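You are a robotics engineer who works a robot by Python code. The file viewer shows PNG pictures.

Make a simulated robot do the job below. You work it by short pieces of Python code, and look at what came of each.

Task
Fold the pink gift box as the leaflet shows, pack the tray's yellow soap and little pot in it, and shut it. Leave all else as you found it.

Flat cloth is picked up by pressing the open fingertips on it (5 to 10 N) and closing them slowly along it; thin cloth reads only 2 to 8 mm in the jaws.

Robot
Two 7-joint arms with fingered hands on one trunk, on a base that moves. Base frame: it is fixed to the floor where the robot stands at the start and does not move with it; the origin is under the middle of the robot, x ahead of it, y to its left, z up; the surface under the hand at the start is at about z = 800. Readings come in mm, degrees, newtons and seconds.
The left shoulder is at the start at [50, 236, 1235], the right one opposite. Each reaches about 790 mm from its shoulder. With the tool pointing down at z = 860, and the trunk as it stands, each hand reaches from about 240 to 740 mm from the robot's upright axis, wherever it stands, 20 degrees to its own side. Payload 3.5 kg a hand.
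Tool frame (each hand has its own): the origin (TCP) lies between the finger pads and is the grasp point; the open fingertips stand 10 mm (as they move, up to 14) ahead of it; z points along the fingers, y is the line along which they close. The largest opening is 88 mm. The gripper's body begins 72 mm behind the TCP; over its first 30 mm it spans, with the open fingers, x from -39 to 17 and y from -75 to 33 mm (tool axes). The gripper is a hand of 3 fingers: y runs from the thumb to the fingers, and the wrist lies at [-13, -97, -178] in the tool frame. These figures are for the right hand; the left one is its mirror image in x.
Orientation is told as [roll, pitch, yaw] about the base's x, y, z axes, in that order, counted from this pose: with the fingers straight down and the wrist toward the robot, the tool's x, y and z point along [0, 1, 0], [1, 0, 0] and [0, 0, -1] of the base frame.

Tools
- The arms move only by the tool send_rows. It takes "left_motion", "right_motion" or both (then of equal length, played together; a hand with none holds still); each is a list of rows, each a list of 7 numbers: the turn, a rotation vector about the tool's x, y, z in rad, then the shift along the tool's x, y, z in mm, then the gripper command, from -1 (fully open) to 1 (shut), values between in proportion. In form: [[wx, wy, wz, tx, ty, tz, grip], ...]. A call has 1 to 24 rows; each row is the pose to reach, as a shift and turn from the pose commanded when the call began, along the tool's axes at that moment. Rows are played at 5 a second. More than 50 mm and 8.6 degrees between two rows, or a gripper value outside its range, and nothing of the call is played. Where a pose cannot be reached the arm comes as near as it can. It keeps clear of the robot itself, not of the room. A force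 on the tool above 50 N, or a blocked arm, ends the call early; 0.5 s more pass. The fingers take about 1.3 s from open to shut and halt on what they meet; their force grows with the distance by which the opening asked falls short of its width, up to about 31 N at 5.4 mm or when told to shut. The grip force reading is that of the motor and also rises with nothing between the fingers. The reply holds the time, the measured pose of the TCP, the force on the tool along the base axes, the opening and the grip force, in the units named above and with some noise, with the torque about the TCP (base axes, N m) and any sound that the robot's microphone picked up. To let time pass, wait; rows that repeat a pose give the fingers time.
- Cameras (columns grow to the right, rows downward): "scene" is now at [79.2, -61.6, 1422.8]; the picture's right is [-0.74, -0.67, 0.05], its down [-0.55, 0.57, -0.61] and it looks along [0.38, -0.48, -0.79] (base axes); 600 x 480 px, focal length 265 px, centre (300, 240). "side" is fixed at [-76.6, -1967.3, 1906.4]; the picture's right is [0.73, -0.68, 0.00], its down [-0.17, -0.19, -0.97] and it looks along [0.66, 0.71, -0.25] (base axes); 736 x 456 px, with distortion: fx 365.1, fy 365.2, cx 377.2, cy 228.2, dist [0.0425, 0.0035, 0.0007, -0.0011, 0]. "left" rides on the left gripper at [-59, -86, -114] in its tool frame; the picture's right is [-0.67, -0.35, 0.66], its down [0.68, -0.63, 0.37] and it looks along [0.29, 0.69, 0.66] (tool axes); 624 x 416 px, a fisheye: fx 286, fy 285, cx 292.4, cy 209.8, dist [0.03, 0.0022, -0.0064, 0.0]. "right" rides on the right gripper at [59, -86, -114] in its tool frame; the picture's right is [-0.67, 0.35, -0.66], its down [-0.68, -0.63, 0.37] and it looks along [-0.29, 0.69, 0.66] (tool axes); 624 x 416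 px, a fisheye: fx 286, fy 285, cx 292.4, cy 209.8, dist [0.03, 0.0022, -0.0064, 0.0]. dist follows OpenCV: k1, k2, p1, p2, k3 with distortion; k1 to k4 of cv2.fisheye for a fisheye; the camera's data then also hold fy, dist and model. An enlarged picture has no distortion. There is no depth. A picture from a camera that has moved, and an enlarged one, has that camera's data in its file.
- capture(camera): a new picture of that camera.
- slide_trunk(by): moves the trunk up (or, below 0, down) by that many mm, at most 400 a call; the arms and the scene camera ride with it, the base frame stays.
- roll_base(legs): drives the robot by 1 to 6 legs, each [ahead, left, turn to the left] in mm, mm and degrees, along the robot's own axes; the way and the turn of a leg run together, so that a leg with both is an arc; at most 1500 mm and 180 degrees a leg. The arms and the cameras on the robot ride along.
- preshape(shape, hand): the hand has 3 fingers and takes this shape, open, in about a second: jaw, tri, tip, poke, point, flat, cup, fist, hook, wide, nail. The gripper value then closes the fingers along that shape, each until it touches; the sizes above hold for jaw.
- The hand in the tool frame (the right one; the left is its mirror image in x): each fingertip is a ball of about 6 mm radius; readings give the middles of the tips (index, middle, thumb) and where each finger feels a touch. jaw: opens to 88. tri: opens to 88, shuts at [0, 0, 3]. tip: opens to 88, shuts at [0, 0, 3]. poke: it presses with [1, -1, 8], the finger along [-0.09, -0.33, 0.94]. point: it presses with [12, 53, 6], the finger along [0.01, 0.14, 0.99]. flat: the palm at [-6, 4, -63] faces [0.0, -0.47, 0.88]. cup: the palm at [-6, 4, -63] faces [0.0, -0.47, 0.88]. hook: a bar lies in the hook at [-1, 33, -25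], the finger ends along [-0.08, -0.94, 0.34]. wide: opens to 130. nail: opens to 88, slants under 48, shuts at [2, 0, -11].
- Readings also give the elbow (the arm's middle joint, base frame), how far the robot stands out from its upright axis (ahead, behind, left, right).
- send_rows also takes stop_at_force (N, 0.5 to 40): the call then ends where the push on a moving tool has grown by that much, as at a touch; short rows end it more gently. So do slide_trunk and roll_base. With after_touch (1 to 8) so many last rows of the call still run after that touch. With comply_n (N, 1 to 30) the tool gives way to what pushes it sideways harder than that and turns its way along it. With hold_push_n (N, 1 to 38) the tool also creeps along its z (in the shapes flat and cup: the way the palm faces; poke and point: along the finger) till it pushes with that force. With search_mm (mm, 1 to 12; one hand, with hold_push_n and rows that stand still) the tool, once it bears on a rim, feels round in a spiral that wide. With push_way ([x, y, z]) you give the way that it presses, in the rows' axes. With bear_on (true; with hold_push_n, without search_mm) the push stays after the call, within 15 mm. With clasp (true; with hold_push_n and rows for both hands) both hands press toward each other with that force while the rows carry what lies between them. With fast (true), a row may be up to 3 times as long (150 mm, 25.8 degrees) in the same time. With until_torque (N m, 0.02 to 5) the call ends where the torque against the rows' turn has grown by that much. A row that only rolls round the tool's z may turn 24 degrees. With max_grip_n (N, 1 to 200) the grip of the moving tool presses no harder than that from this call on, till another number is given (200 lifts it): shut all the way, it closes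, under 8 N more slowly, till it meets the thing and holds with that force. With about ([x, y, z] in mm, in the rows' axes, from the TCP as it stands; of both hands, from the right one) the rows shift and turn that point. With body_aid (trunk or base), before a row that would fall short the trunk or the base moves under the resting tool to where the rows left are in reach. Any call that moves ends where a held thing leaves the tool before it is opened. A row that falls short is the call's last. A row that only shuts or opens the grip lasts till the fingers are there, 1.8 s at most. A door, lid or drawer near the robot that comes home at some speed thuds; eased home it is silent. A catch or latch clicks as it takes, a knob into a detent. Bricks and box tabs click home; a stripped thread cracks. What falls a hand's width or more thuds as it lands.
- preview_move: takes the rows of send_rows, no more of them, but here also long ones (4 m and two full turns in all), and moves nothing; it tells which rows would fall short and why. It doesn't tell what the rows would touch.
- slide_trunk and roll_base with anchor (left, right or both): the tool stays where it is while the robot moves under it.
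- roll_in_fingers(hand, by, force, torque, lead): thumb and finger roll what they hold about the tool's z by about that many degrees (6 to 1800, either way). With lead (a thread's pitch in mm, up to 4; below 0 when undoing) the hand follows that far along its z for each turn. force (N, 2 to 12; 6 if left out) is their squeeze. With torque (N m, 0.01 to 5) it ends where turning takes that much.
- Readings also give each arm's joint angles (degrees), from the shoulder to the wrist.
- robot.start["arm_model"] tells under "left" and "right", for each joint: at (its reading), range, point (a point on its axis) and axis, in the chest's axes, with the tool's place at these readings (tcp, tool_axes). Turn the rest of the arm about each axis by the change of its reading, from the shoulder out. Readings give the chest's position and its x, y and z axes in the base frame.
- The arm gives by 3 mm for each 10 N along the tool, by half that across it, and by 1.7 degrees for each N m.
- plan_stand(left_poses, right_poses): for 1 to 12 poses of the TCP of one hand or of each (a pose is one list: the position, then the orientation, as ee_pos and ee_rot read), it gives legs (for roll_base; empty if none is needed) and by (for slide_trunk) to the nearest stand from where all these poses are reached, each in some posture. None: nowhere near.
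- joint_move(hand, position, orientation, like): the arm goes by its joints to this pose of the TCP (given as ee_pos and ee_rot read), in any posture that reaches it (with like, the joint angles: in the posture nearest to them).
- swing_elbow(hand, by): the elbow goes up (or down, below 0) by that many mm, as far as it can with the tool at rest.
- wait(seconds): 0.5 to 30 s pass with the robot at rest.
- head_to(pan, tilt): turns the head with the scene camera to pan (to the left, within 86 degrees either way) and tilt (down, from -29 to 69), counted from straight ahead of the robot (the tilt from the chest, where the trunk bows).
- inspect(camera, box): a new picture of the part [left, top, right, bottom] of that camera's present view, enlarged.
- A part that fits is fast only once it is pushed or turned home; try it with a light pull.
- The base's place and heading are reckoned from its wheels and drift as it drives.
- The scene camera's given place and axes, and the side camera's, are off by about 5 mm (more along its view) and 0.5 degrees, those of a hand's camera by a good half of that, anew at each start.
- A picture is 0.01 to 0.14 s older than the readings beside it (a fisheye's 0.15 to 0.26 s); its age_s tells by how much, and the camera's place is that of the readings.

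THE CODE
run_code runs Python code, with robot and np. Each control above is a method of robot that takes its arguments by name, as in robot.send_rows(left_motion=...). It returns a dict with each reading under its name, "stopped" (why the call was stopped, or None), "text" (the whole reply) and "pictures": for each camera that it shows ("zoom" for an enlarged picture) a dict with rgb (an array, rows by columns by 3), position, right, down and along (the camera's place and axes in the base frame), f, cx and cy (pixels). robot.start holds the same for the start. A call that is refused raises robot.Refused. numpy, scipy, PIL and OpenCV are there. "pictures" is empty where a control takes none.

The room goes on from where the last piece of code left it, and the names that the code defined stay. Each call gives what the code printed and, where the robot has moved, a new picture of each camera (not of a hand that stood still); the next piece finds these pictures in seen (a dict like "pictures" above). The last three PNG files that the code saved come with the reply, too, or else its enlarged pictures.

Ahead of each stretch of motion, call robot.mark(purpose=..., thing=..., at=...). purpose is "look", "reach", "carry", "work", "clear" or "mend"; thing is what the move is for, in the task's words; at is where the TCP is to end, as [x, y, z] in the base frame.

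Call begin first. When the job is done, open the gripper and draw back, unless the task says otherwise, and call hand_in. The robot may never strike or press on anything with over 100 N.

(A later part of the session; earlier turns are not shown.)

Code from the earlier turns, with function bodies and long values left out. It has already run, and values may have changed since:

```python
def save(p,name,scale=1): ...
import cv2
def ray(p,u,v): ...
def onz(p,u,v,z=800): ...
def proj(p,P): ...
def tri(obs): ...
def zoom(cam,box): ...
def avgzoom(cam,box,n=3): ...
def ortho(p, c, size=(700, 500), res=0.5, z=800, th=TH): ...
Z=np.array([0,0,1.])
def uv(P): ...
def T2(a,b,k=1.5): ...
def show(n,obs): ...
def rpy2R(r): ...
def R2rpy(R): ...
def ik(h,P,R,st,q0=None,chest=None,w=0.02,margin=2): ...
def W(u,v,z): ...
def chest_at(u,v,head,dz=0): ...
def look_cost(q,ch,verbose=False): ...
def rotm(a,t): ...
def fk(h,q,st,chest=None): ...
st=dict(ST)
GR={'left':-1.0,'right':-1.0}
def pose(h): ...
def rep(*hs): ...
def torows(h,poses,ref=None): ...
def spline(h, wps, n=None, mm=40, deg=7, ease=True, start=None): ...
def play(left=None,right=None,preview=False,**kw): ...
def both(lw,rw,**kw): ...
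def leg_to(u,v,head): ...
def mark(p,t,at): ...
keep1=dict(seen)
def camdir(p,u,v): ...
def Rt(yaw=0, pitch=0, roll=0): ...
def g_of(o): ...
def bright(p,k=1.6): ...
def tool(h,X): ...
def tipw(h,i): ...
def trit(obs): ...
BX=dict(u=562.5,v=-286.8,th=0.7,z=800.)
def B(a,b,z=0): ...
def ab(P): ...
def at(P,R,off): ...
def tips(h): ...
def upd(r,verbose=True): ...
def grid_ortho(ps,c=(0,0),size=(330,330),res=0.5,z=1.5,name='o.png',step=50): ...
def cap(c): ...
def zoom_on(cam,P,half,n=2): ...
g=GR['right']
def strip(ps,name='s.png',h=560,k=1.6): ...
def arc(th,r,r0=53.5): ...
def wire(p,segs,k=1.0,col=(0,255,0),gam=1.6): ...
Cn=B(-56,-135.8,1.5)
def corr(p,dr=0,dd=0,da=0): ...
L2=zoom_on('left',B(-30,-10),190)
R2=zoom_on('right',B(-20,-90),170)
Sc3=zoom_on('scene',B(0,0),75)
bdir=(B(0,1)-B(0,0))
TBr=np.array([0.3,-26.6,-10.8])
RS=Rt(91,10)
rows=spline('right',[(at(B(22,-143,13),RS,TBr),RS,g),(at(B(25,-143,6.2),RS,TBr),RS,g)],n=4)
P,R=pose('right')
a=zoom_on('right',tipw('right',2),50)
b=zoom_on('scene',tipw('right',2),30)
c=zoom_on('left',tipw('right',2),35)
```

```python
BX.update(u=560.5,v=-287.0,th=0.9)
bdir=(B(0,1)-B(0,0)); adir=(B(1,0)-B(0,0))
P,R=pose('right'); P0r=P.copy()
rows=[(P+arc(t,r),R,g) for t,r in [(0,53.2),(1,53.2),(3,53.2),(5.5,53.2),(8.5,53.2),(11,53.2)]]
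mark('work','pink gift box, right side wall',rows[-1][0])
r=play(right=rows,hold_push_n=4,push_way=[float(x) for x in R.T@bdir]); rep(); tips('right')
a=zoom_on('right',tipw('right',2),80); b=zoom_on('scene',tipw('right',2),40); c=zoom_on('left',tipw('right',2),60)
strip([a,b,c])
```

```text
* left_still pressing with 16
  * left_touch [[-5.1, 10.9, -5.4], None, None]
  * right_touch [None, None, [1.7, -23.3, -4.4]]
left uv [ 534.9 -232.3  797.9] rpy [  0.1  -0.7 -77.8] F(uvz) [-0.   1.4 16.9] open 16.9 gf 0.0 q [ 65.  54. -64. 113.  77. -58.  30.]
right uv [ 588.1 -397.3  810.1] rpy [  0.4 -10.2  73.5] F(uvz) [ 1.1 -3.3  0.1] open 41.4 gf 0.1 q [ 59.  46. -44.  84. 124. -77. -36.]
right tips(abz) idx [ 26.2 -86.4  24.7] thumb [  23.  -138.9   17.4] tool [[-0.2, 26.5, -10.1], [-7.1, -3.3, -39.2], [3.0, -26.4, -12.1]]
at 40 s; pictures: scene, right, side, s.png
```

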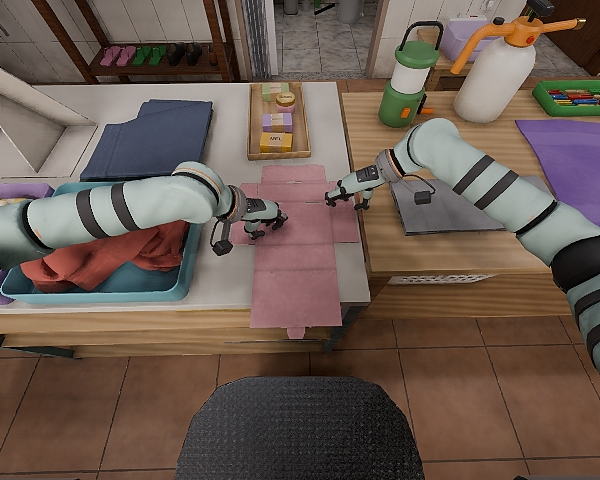

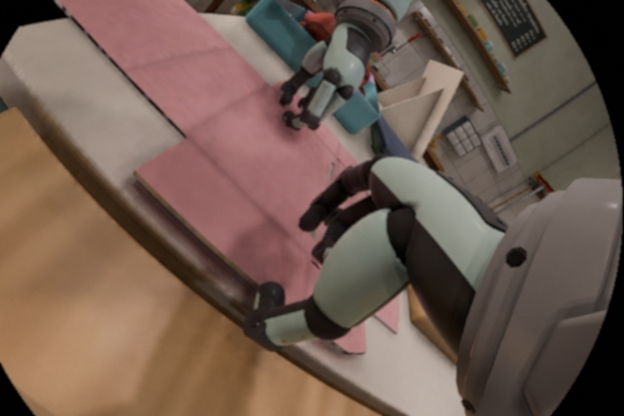

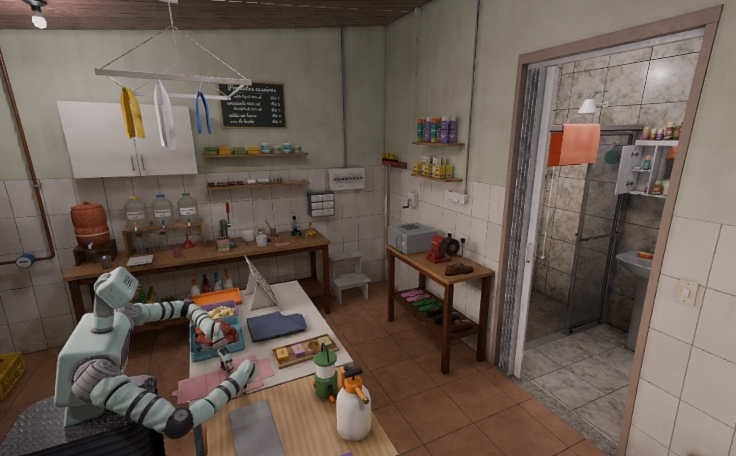

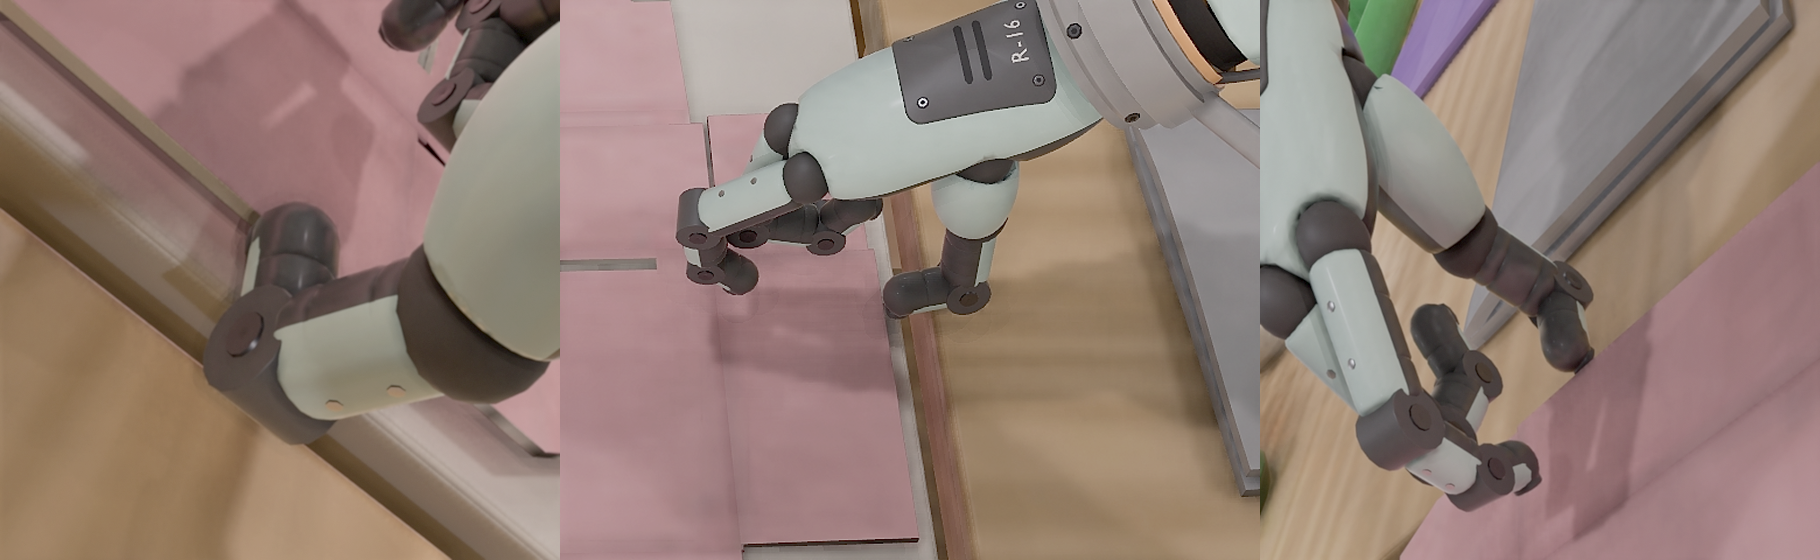

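```python
P,R=pose('right')
rows=[(P+arc(t,53.5)-arc(11,53.5)+bdir*0.5,R,g) for t in (14,19,25,31,37,43,49,55)]
mark('work','pink gift box, right side wall',rows[-1][0])
r=play(right=rows,hold_push_n=3,push_way=[float(x) for x in R.T@(bdir*0.85-Z*0.52)]); rep(); tips('right')
a=zoom_on('right',tipw('right',2),110); b=zoom_on('scene',tipw('right',2),45); c=zoom_on('left',tipw('right',2),90)
strip([a,b,c])
```

```text
* left_still pressing with 16
  * left_touch [[-4.8, 10.9, -5.2], None, None]
left uv [ 534.6 -231.7  798.1] rpy [  0.2  -0.6 -77.8] F(uvz) [-0.8  1.8 16.4] open 17.5 gf 0.0 q [ 65.  54. -64. 113.  77. -58.  30.]
right uv [ 587.3 -368.3  840.8] rpy [  0.4 -10.2  73.4] F(uvz) [-0.  -0.5  0.1] open 40.1 gf 0.0 q [ 63.  45. -45.  87. 123. -77. -30.]
right tips(abz) idx [ 25.9 -57.4  55.4] thumb [  24.9 -109.5   46.7] tool [[-0.2, 26.5, -10.1], [-7.1, -3.3, -39.2], [0.7, -26.3, -10.7]]
at 42 s; pictures: scene, right, side, s.png
```

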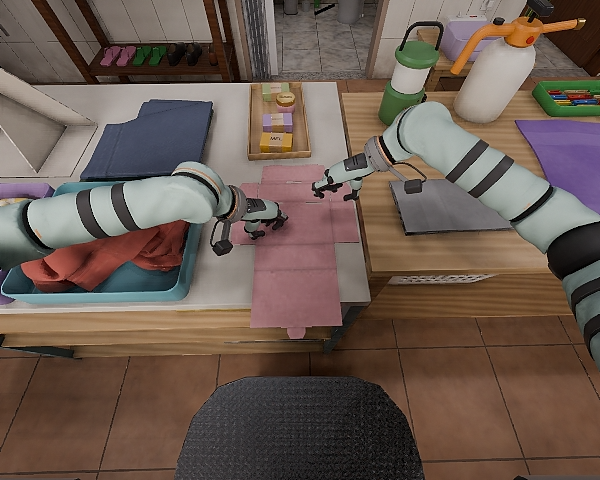

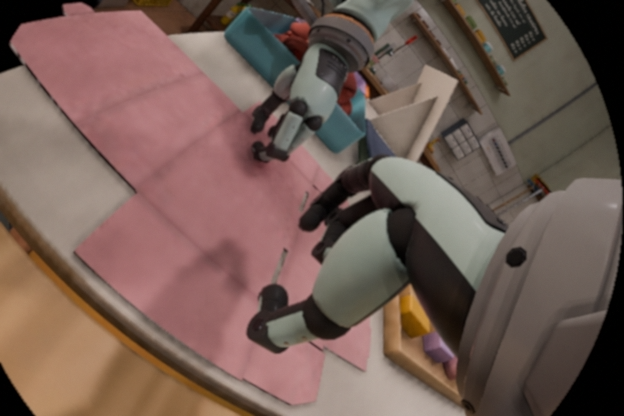

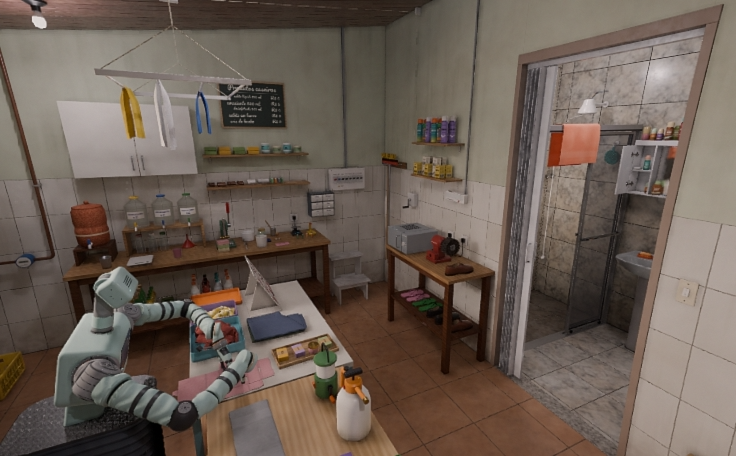

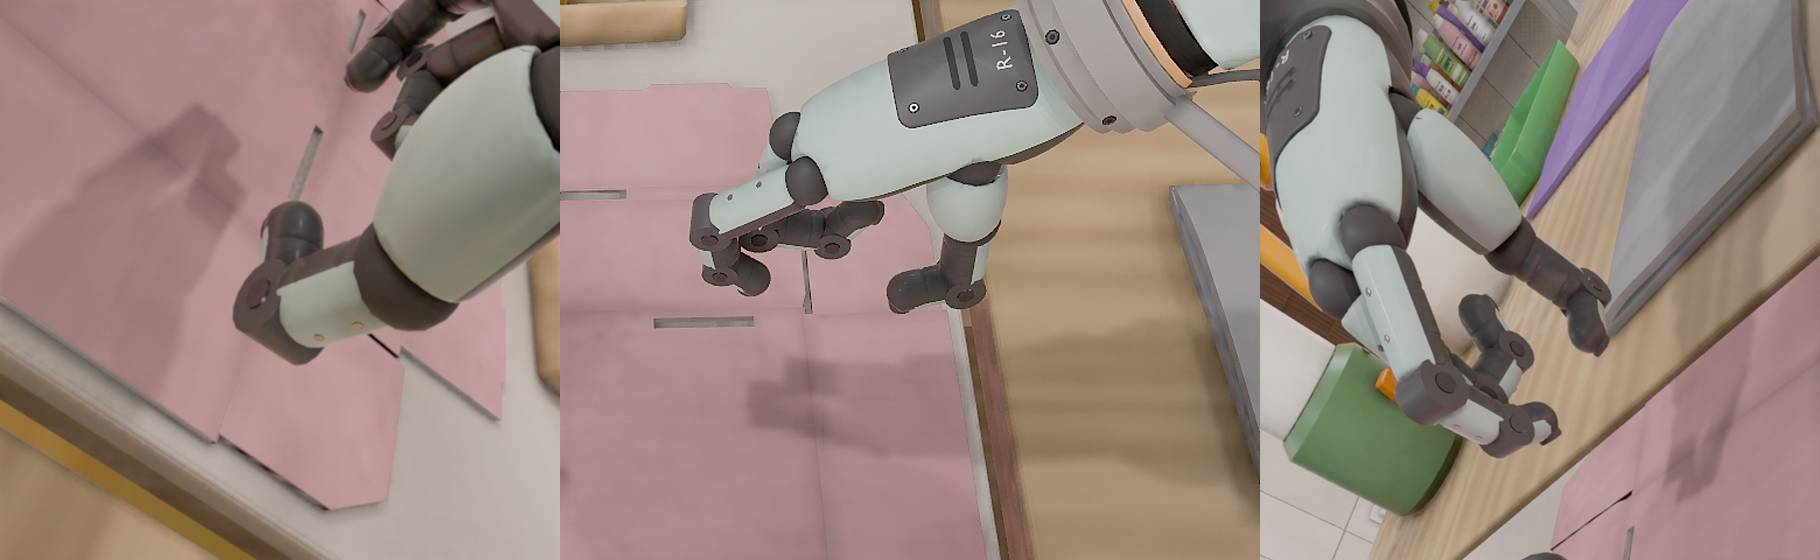

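```python
Cn=B(-56,-135.8,2)
a=zoom_on('right',Cn,35,3); b=zoom_on('scene',B(-56,-110,2),30,3); c=zoom_on('left',B(-56,-110,2),50,3)
strip([a,b,c],h=624); print(a['f'],np.linalg.norm(a['position']-Cn),ab(a['position']),c['f'],ab(c['position']))
d=zoom_on('side',B(20,-110,2),28,3); save(bright(d),'d.png',1.5)
```

```text
1269.7 147.15247412652687 [ -32.3 -186.   138.3] 1223.0 [-118.3  104.5  111.9]
at 42 s; pictures: d.png
```

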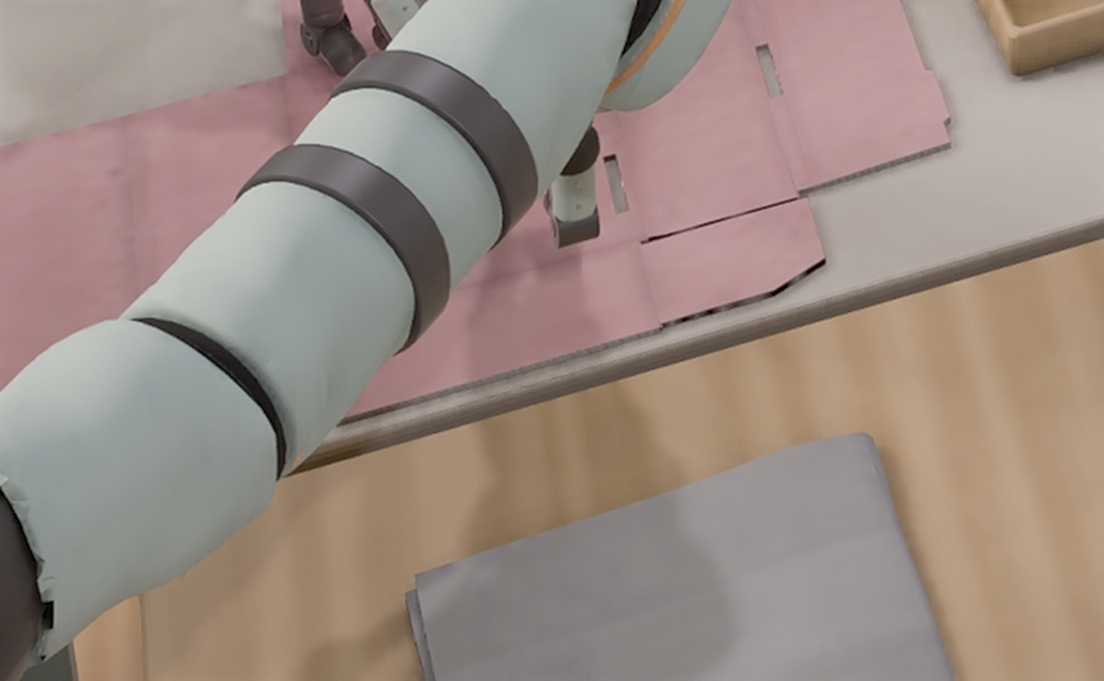

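View /workdir/runs/start0/s.png

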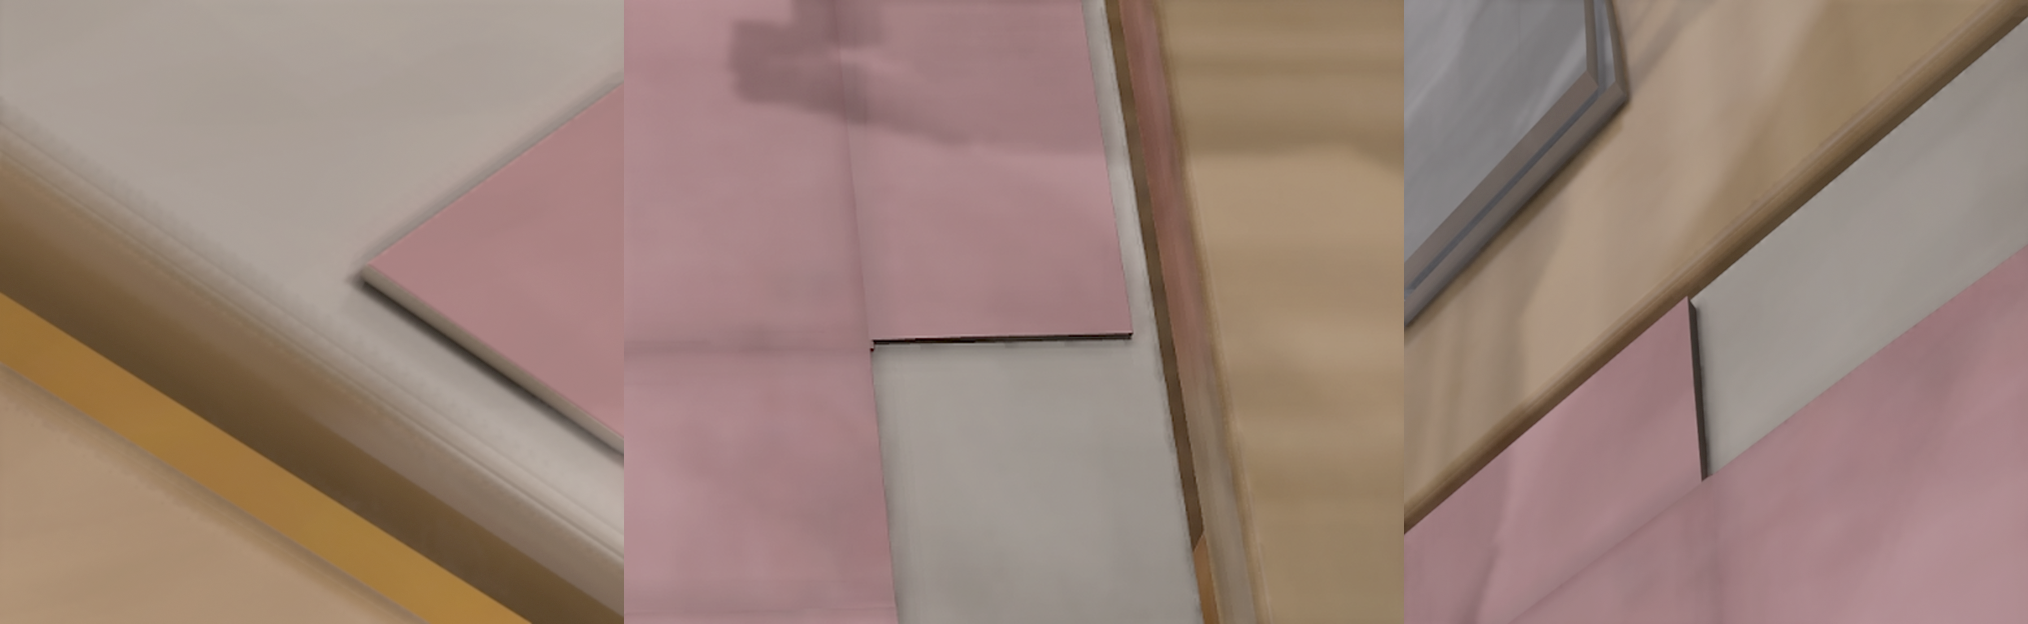

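```python
k=keep1['scene']
for px in [(548,385),(572,318),(590,400)]: print([uv(onz(k,*px,z)) for z in (0,300,600)])
sd=cap('side'); print('crate',uv(onz(sd,15,380,0)),uv(onz(sd,0,400,0)),uv(onz(sd,0,455,0)))
save(bright(dict(rgb=k['rgb'][250:480,430:600])),'a.png',3)
pts=[W(u,v,0) for u,v in [(-330,-50),(-330,-530),(-450,-50),(-450,-530),(-330,-750)]]
print(proj(sd,np.array(pts)),proj(k,np.array(pts)))
```

```text
[array([ -687. , -1175.3,    -0. ]), array([-514. , -956.1,  300. ]), array([-341.1, -736.8,  600. ])]
[array([ -715.9, -1669.7,     0. ]), array([ -536.9, -1346.2,   300. ]), array([ -357.8, -1022.7,   600. ])]
[array([ -859.2, -1244.5,     0. ]), array([ -649.9, -1010.7,   300. ]), array([-440.6, -776.8,  600. ])]
crate [-901.2 1663.3    0. ] [-902.  1422.3    0. ] [-692.2  797.4   -0. ]
[[  23.   570.4]
 [ -48.4  736.9]
 [ -17.4  587.9]
 [-111.6  773.8]
 [-108.3  871.6]] [[363.3 578.6]
 [424.7 447. ]
 [393.8 616.4]
 [451.3 471.5]
 [445.2 402.8]]
at 42 s; pictures: a.png
```

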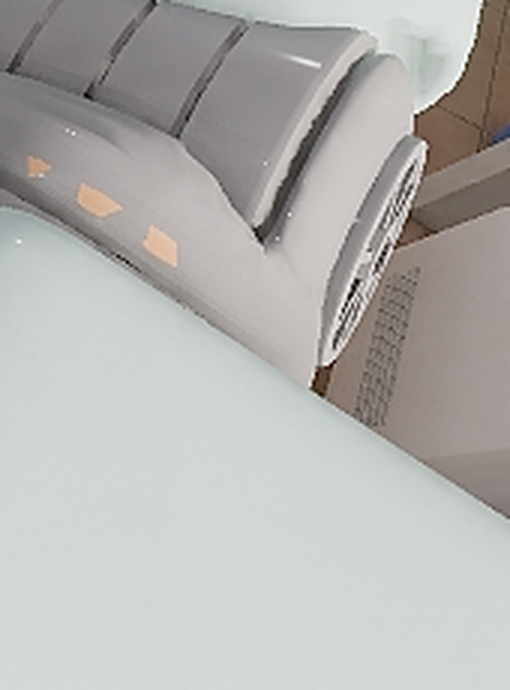

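```python
P,R=pose('left'); RL=Rt(-52,1)
Ph=B(10,33,2+8+5)
mark('reach','pink gift box, floor',B(10,33,10))
g0=GR['left']
rows=[(P+Z*14,R,g0)]+spline('left',[(B(0,42,26),Rt(-56),-0.5),(Ph+Z*5,RL,-1)],n=4,start=(P+Z*14,R))+[(Ph+Z*2,RL,-1),(Ph,RL,-1)]
play(left=rows); rep('left'); tips('left')
P,R=pose('left')
r=play(left=[(P-Z*d,R,-1) for d in (2,3.5,5,6,7,8,9)],stop_at_force=4); rep('left'); tips('left')
a=zoom_on('scene',B(10,33,10),35); strip([a],'a.png')
```

```text
* left_touch [[-0.2, 47.9, 7.0], None, [0.7, -51.8, 6.1]]
left uv [ 571.5 -254.4  809.6] rpy [  0.1  -0.5 -69.7] F(uvz) [ 0.4 -1.4  6.8] open 76.0 gf 0.0 q [ 70.  48. -64. 107.  74. -63.  41.]
left tips(abz) idx [41.3 -6.   7.6] thumb [-18.3  70.6   7.6] tool [[0.8, 48.5, 2.4], [7.7, -3.2, -40.3], [-1.0, -48.5, 1.6]]
STOPPED: stopped in row 3 (left hand): the force on the tool changed by as much as was asked; the commanded pose now lies on the row's line, as far along as the tool got
  * left_touch [[0.5, 49.4, 6.4], None, [-0.6, -52.0, 4.9]]
left uv [ 571.  -254.4  809.2] rpy [  0.1  -0.7 -69.6] F(uvz) [0.  0.3 2.5] open 86.2 gf 0.0 q [ 69.  48. -64. 107.  74. -63.  41.]
left tips(abz) idx [40.3 -7.2  7.7] thumb [-20.   72.9   8.9] tool [[-0.4, 49.3, 2.1], [7.7, -3.2, -40.3], [-0.5, -51.0, -0.3]]
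at 45 s; pictures: scene, left, side, a.png
```

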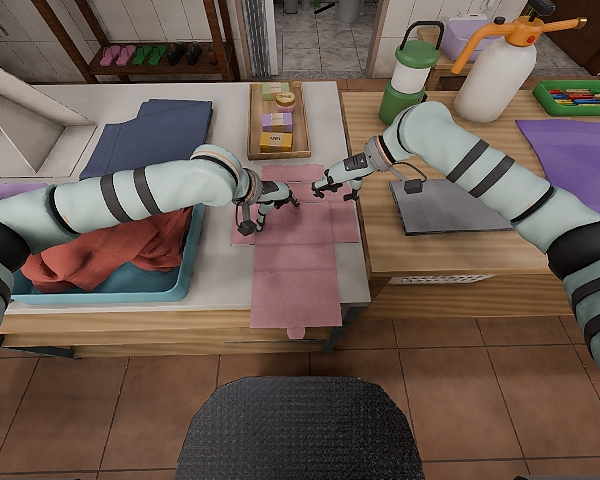

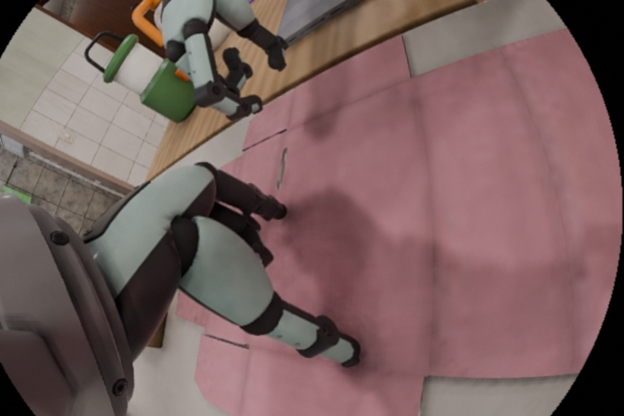

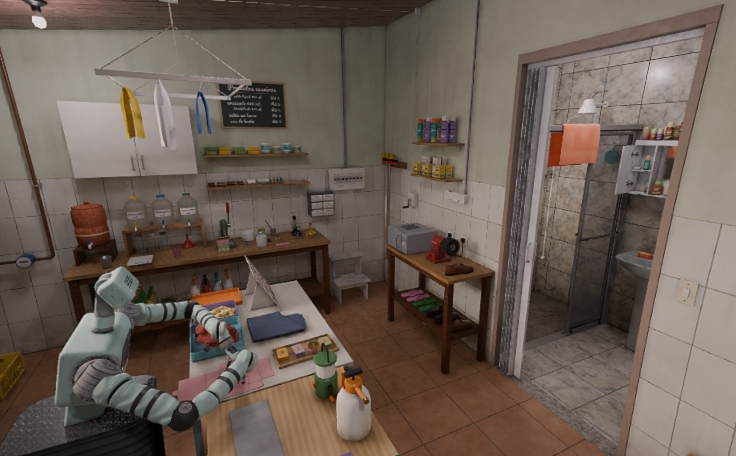

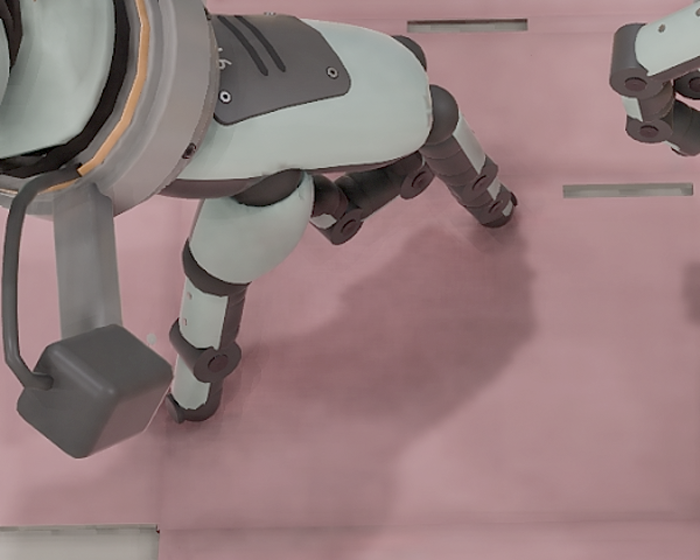

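```python
P,R=pose('left')
mark('work','pink gift box, draw to the table edge',P+W(-125,0,0))
play(left=[(P,R,-1)]*2,hold_push_n=6,bear_on=True)
upd(robot.roll_base(legs=[[-125,0,0]])); rep(); tips('left'); print(uv(st['robot x, y, heading'][:2]+[0]),st['robot x, y, heading'])
d=uv(pose('left')[0]-P); BX['u']+=d[0]; BX['v']+=d[1]; print(BX)
L2=zoom_on('left',B(-30,-10),190);R2=zoom_on('right',B(-20,-90),170);Sc3=zoom_on('scene',B(0,0),75)
grid_ortho([L2,corr(R2,-0.94,1.23),Sc3],z=2,c=(-10,0))
```

```text
* left_mean force [-0.21, 0.31, 4.21]
  * left_still pressing with 6
  * left_touch [[0.2, 51.3, 5.4], None, [-1.3, -50.8, 5.0]]
  * right_mean force [-0.17, -0.08, -0.25]
  * left_touch [[0.3, 49.4, 5.8], None, [-0.4, -53.0, 6.0]]
left uv [ 444.2 -252.6  809.1] rpy [  0.1  -0.3 -69.8] F(uvz) [-0.4  0.4  9.5] open 77.6 gf 0.1 q [ 70.  48. -64. 107.  75. -63.  41.]
right uv [ 462.2 -369.1  840.6] rpy [  0.5 -10.2  73.4] F(uvz) [ 0.3  1.3 -0.2] open 40.1 gf 0.1 q [ 63.  45. -45.  87. 123. -77. -30.]
left tips(abz) idx [-86.3  -3.2   6.9] thumb [-147.1   72.9    8.1] tool [[0.1, 49.2, 2.5], [7.7, -3.2, -40.3], [-3.2, -48.2, 0.7]]
[ -71.2 -287.1    0. ] [-153.8, -252.7, -18.0]
{'u': np.float64(433.6720250404476), 'v': np.float64(-285.2464984576138), 'th': 0.9, 'z': 800.0}
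at 48 s; pictures: scene, right, left, side, o.png
```

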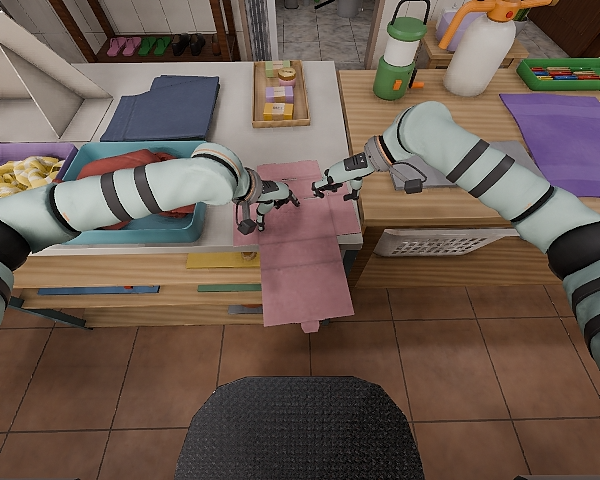

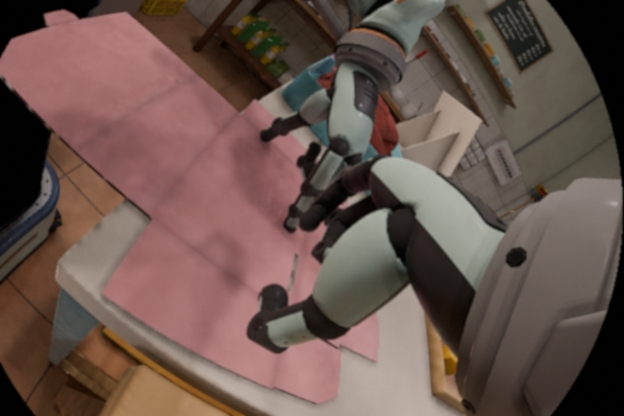

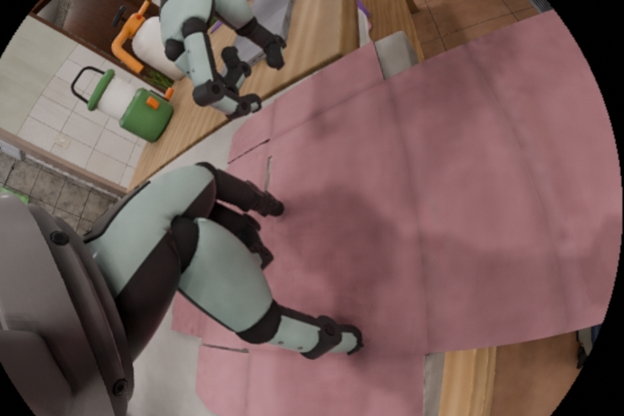

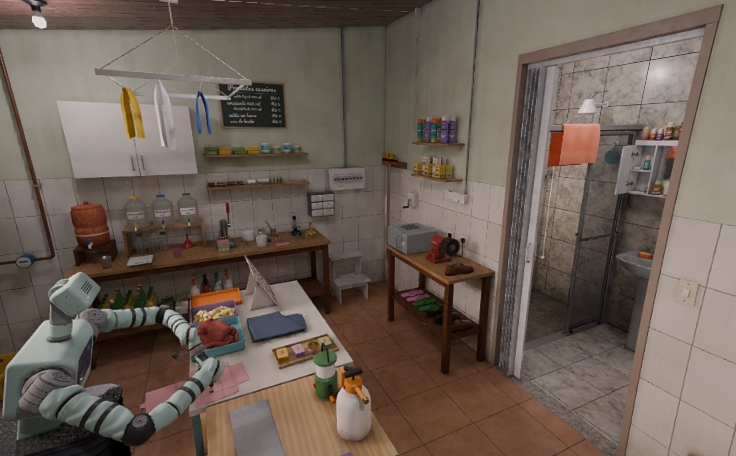

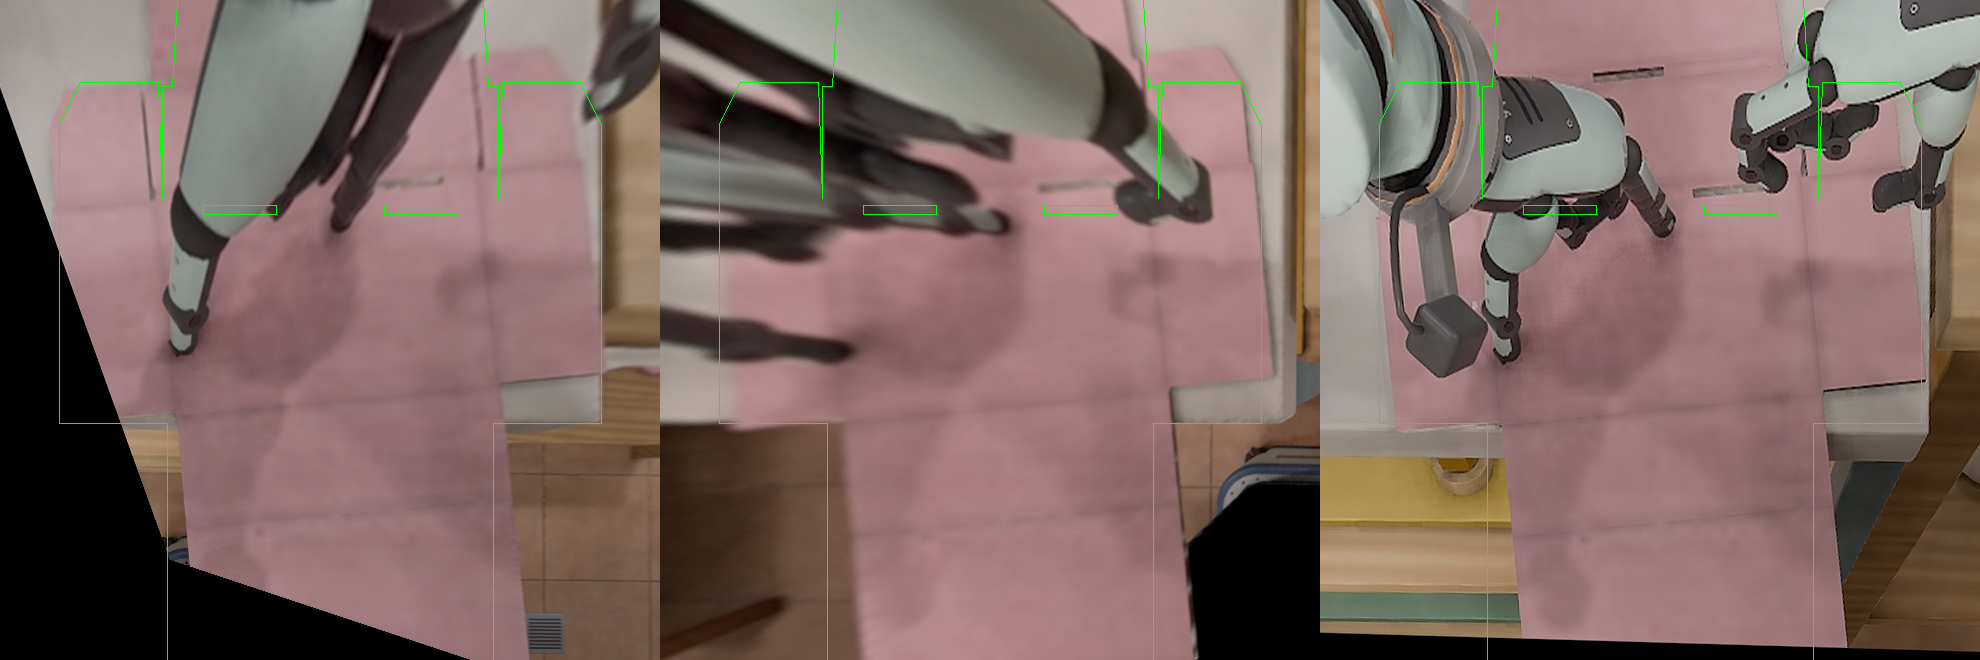

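```python
c=uv(B(6.3,1.2)); BX.update(u=c[0],v=c[1],th=6.2)
P,R=pose('left'); d=W(-18,-25,0)
mark('work','pink gift box, draw to the table edge',P+d)
r=play(left=[(P+d*s,R,-1) for s in (0.1,0.35,0.65,0.9,1.0,1.0)],hold_push_n=8,bear_on=True); rep('left')
BX['u']+=-18; BX['v']+=-25; tips('left')
L2=zoom_on('left',B(-30,-10),190);R2=zoom_on('right',B(-20,-90),170);Sc3=zoom_on('scene',B(0,0),75)
grid_ortho([L2,corr(R2,-0.94,1.23),Sc3],z=2,c=(-10,0))
```

```text
* left_still pressing with 8
  * left_touch [[-0.9, 48.9, 7.2], None, [-1.1, -49.2, 6.2]]
left uv [ 430.  -277.6  809.5] rpy [  0.2  -0.9 -69.5] F(uvz) [ 3.6  0.8 10. ] open 72.4 gf 0.0 q [ 70.  45. -65. 109.  70. -66.  47.]
left tips(abz) idx [36.  -8.   8.1] thumb [-16.6  70.3   8.9] tool [[0.8, 45.5, 2.1], [7.7, -3.2, -40.3], [-2.8, -48.8, -0.2]]
at 51 s; pictures: scene, left, side, o.png
```

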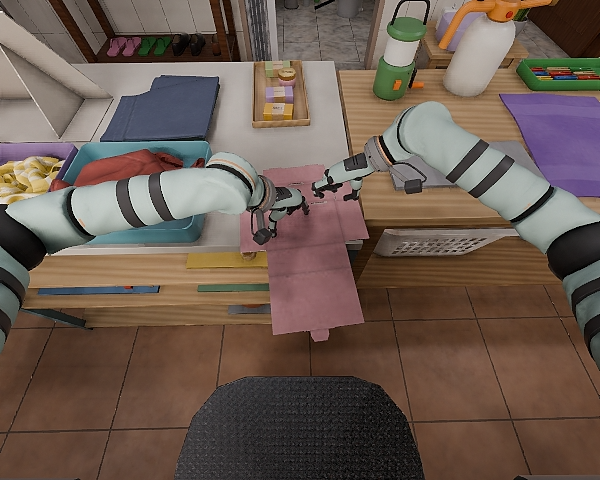

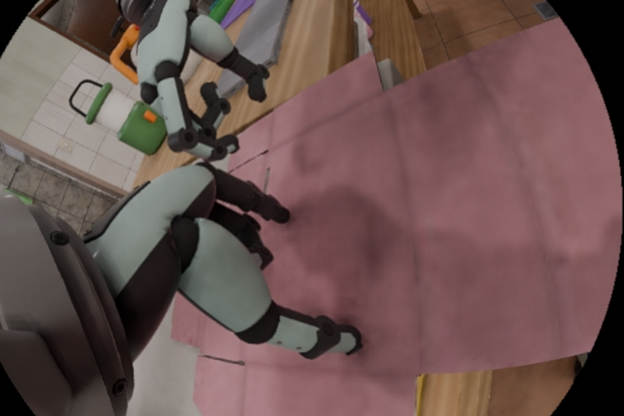

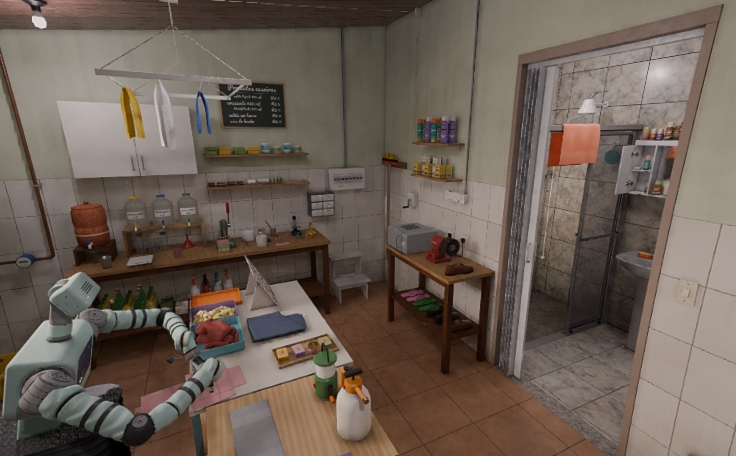

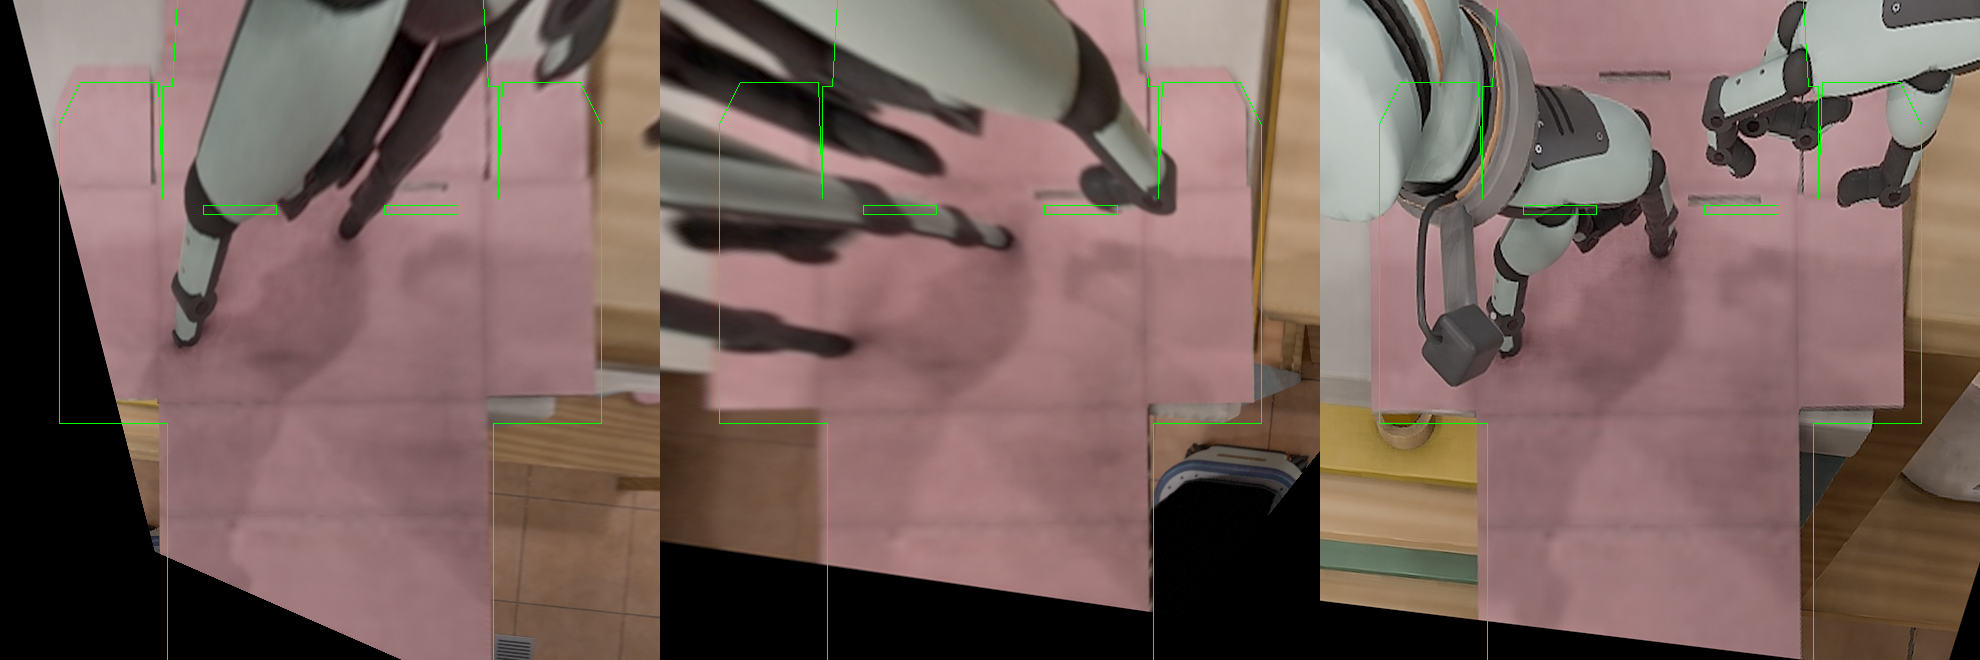

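```python
c=uv(B(8.5,3.5)); BX.update(u=c[0],v=c[1],th=6.5); print(BX)
bdir=(B(0,1)-B(0,0)); adir=(B(1,0)-B(0,0))
def Rb(yaw=0,pitch=0,roll=0): return Rt(yaw+BX['th'],pitch,roll)
def wallpt(s,a,th,e,n=-7.5):
    t=np.radians(th); return B(a,s*(82.3+e*np.cos(t)-n*np.sin(t)),1.5+e*np.sin(t)+n*np.cos(t))
TBr=np.array([0.3,-26.8,-10.5]); g=GR['right']
def thumbR(P,yaw,pitch,g=None): R=Rb(yaw,pitch); return (at(P,R,TBr),R,GR['right'] if g is None else g)
mark('reach','pink gift box, right side wall',thumbR(B(-47,-130.5,-6),88,22)[0])
rows=spline('right',[thumbR(B(-35,-146,25),88,20),thumbR(B(-47,-147,2),88,22)],mm=25)
rows+=[thumbR(B(-47,b_,z_),88,22) for b_,z_ in [(-145,-5),(-139,-6.5),(-133,-6.5),(-130.8,-6)]]
play(right=rows,preview=True)
play(right=rows); rep(); tips('right')
a=zoom_on('right',tipw('right',2),110); b=zoom_on('scene',tipw('right',2),45); c=zoom_on('side',tipw('right',2),25)
strip([a,b,c],h=500)
```

```text
{'u': np.float64(430.0246844931015), 'v': np.float64(-304.55016750216714), 'th': 6.5, 'z': 800.0}
every row is in reach
right fingertips at the last pose, as now bent (base frame): [[260.0, -490.0, 813.0], [258.0, -528.0, 829.0], [248.0, -538.0, 794.0]]
  * left_still pressing with 8
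  * left_touch [[-2.3, 46.0, 7.7], None, [-1.1, -50.5, 6.8]]
  * right_touch [None, None, [0.0, -25.3, -17.2]]
left uv [ 427.4 -279.1  810.6] rpy [  0.1  -0.8 -69.7] F(uvz) [ 1.1 -0.6  7.6] open 72.9 gf 0.1 q [ 70.  45. -65. 109.  71. -66.  47.]
right uv [ 395.9 -410.4  794.3] rpy [ -0.2 -21.9  77.4] F(uvz) [ 0.   0.3 -1.6] open 40.1 gf 0.0 q [ 43.  50. -36.  96. 131. -74. -48.]
right tips(abz) idx [-45.1 -80.5  13.6] thumb [ -47.4 -129.6   -5.6] tool [[-0.2, 26.5, -10.1], [-7.1, -3.3, -39.2], [0.7, -26.3, -10.7]]
at 54 s; pictures: scene, right, side, s.png
```

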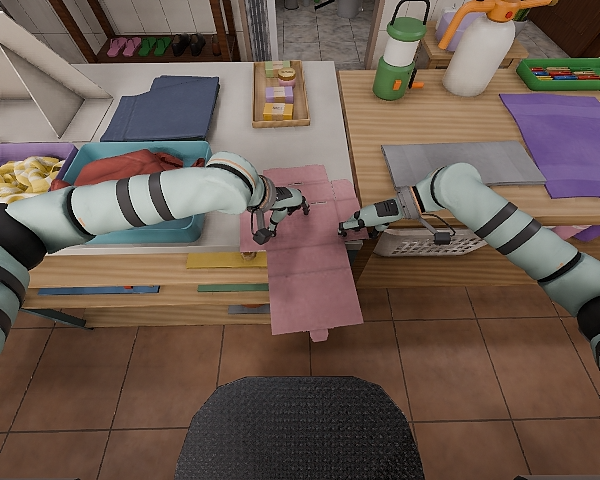

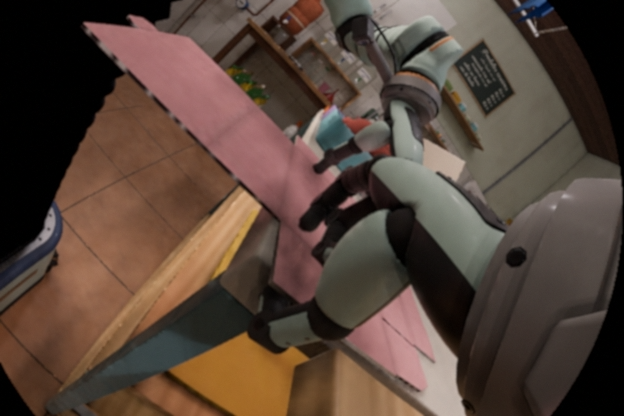

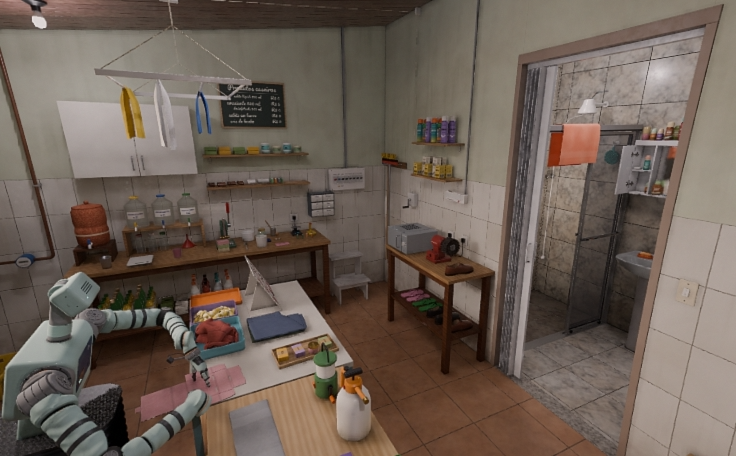

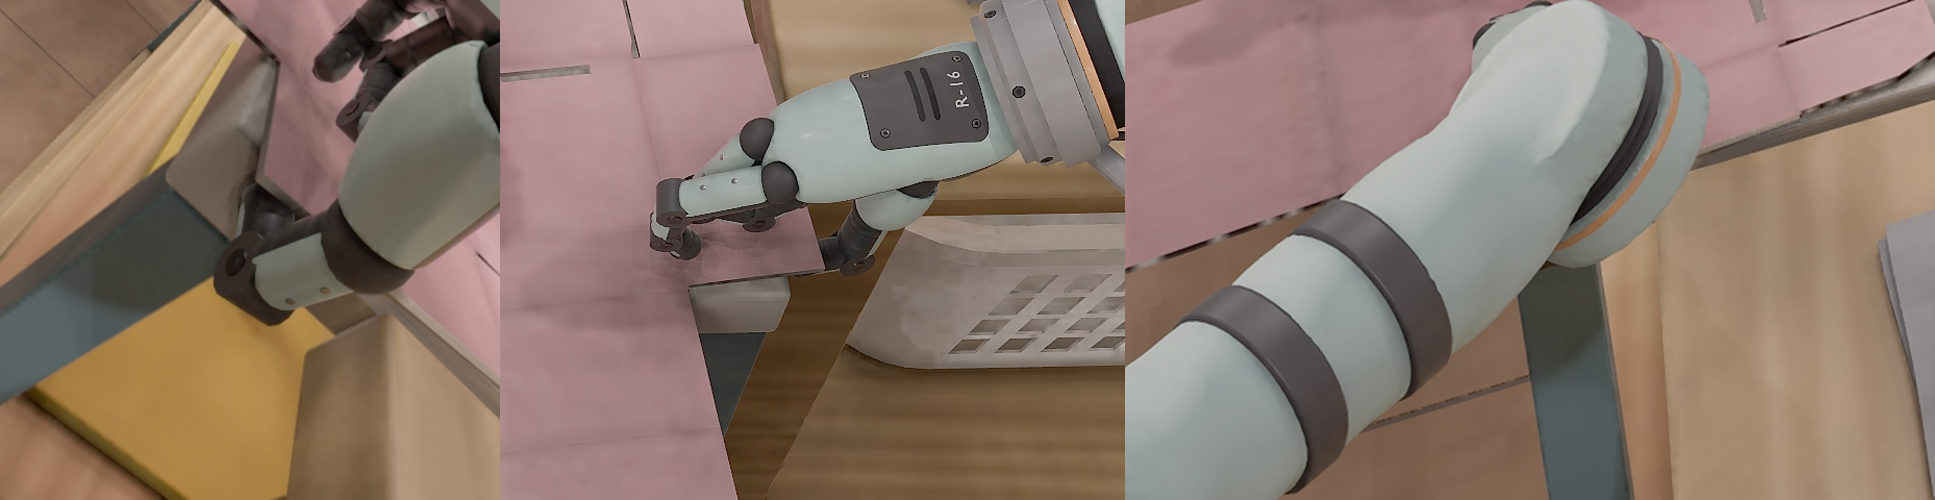

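```python
ths=[3,10,20,32,45,58,70,82,92,99,104]
rows=[thumbR(wallpt(-1,-47+min(t,60)/60*6,t,47.5-min(t,100)/100*3),88,22-12*min(t,100)/100) for t in ths]
mark('work','pink gift box, right side wall',rows[-1][0])
r=play(right=rows+[rows[-1]]*2); rep(); tips('right')
def box_wire(wl=0,wr=0,el=0,er=0,fw=0,s1=0,s2=0,bw=0,ld=0,tg=0):
    S=[[B(56,82.3,2),B(56,-82.3,2),B(-56.5,-82.3,2),B(-56.5,82.3,2),B(56,82.3,2)]]
    for s,w,e in((1,wl,el),(-1,wr,er)):
        f=lambda a,r,n=0: wallpt(s,a,w,r,n)
        S.append([f(-55.5,0),f(-55.5,53.5),f(54.5,53.5),f(54.5,0)])
        ce,se=np.cos(np.radians(e)),np.sin(np.radians(e))
        S.append([f(54.5+l*ce,r,l*se) for l,r in[(0,52),(39,52),(59.5,42),(59.5,3.5),(0,3.5)]])
    for sg,a0,parts in((1,56,[(fw,56,84,84),(s1,5.5,79,79),(s2,52,79,76)]),(-1,-56.5,[(bw,57,81.5,81.5),(ld,112.5,81.5,81.5),(tg,20,16.5,12.5)])):
        a,z,t=a0,1.5,0
        for ang,L,w0,w1 in parts:
            t+=np.radians(ang); a1,z1=a+sg*L*np.cos(t),z+L*np.sin(t)
            S.append([B(a,w0,z),B(a1,w1,z1),B(a1,-w1,z1),B(a,-w0,z)]); a,z=a1,z1
    return S
def wstrip(ps,S,name='s.png',h=520):
    ims=[wire(p,S,k=h/p['rgb'].shape[0]) for p in ps]; save(np.hstack([i[:h] for i in ims]),name)
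C=B(10,-82,25)
a=zoom_on('right',C,130); b=zoom_on('scene',C,50); c=zoom_on('left',C,110)
wstrip([a,b,c],box_wire(wr=104))
```

```text
* left_mean force [1.89, 0.13, 8.99]
  * left_still pressing with 8
  * left_touch [[-3.2, 44.3, 9.4], None, None]
  * right_mean force [-1.53, -2.59, -0.57]
  * right_touch [None, None, [0.5, -21.3, -6.8]]
left uv [ 427.9 -278.8  811.1] rpy [ -0.1  -1.1 -69.6] F(uvz) [1.4 1.1 8.5] open 73.9 gf 0.0 q [ 70.  45. -65. 109.  70. -66.  48.]
right uv [ 397.4 -359.1  841.3] rpy [  0.2 -10.3  76.9] F(uvz) [-1.2 -3.4 -1.1] open 41.4 gf 0.1 q [ 58.  49. -45. 103. 119. -73. -24.]
right tips(abz) idx [-37.5 -26.3  56. ] thumb [-43.4 -78.4  48. ] tool [[-0.2, 26.5, -10.1], [-7.1, -3.3, -39.2], [3.7, -26.4, -11.6]]
at 58 s; pictures: scene, right, side, s.png
```

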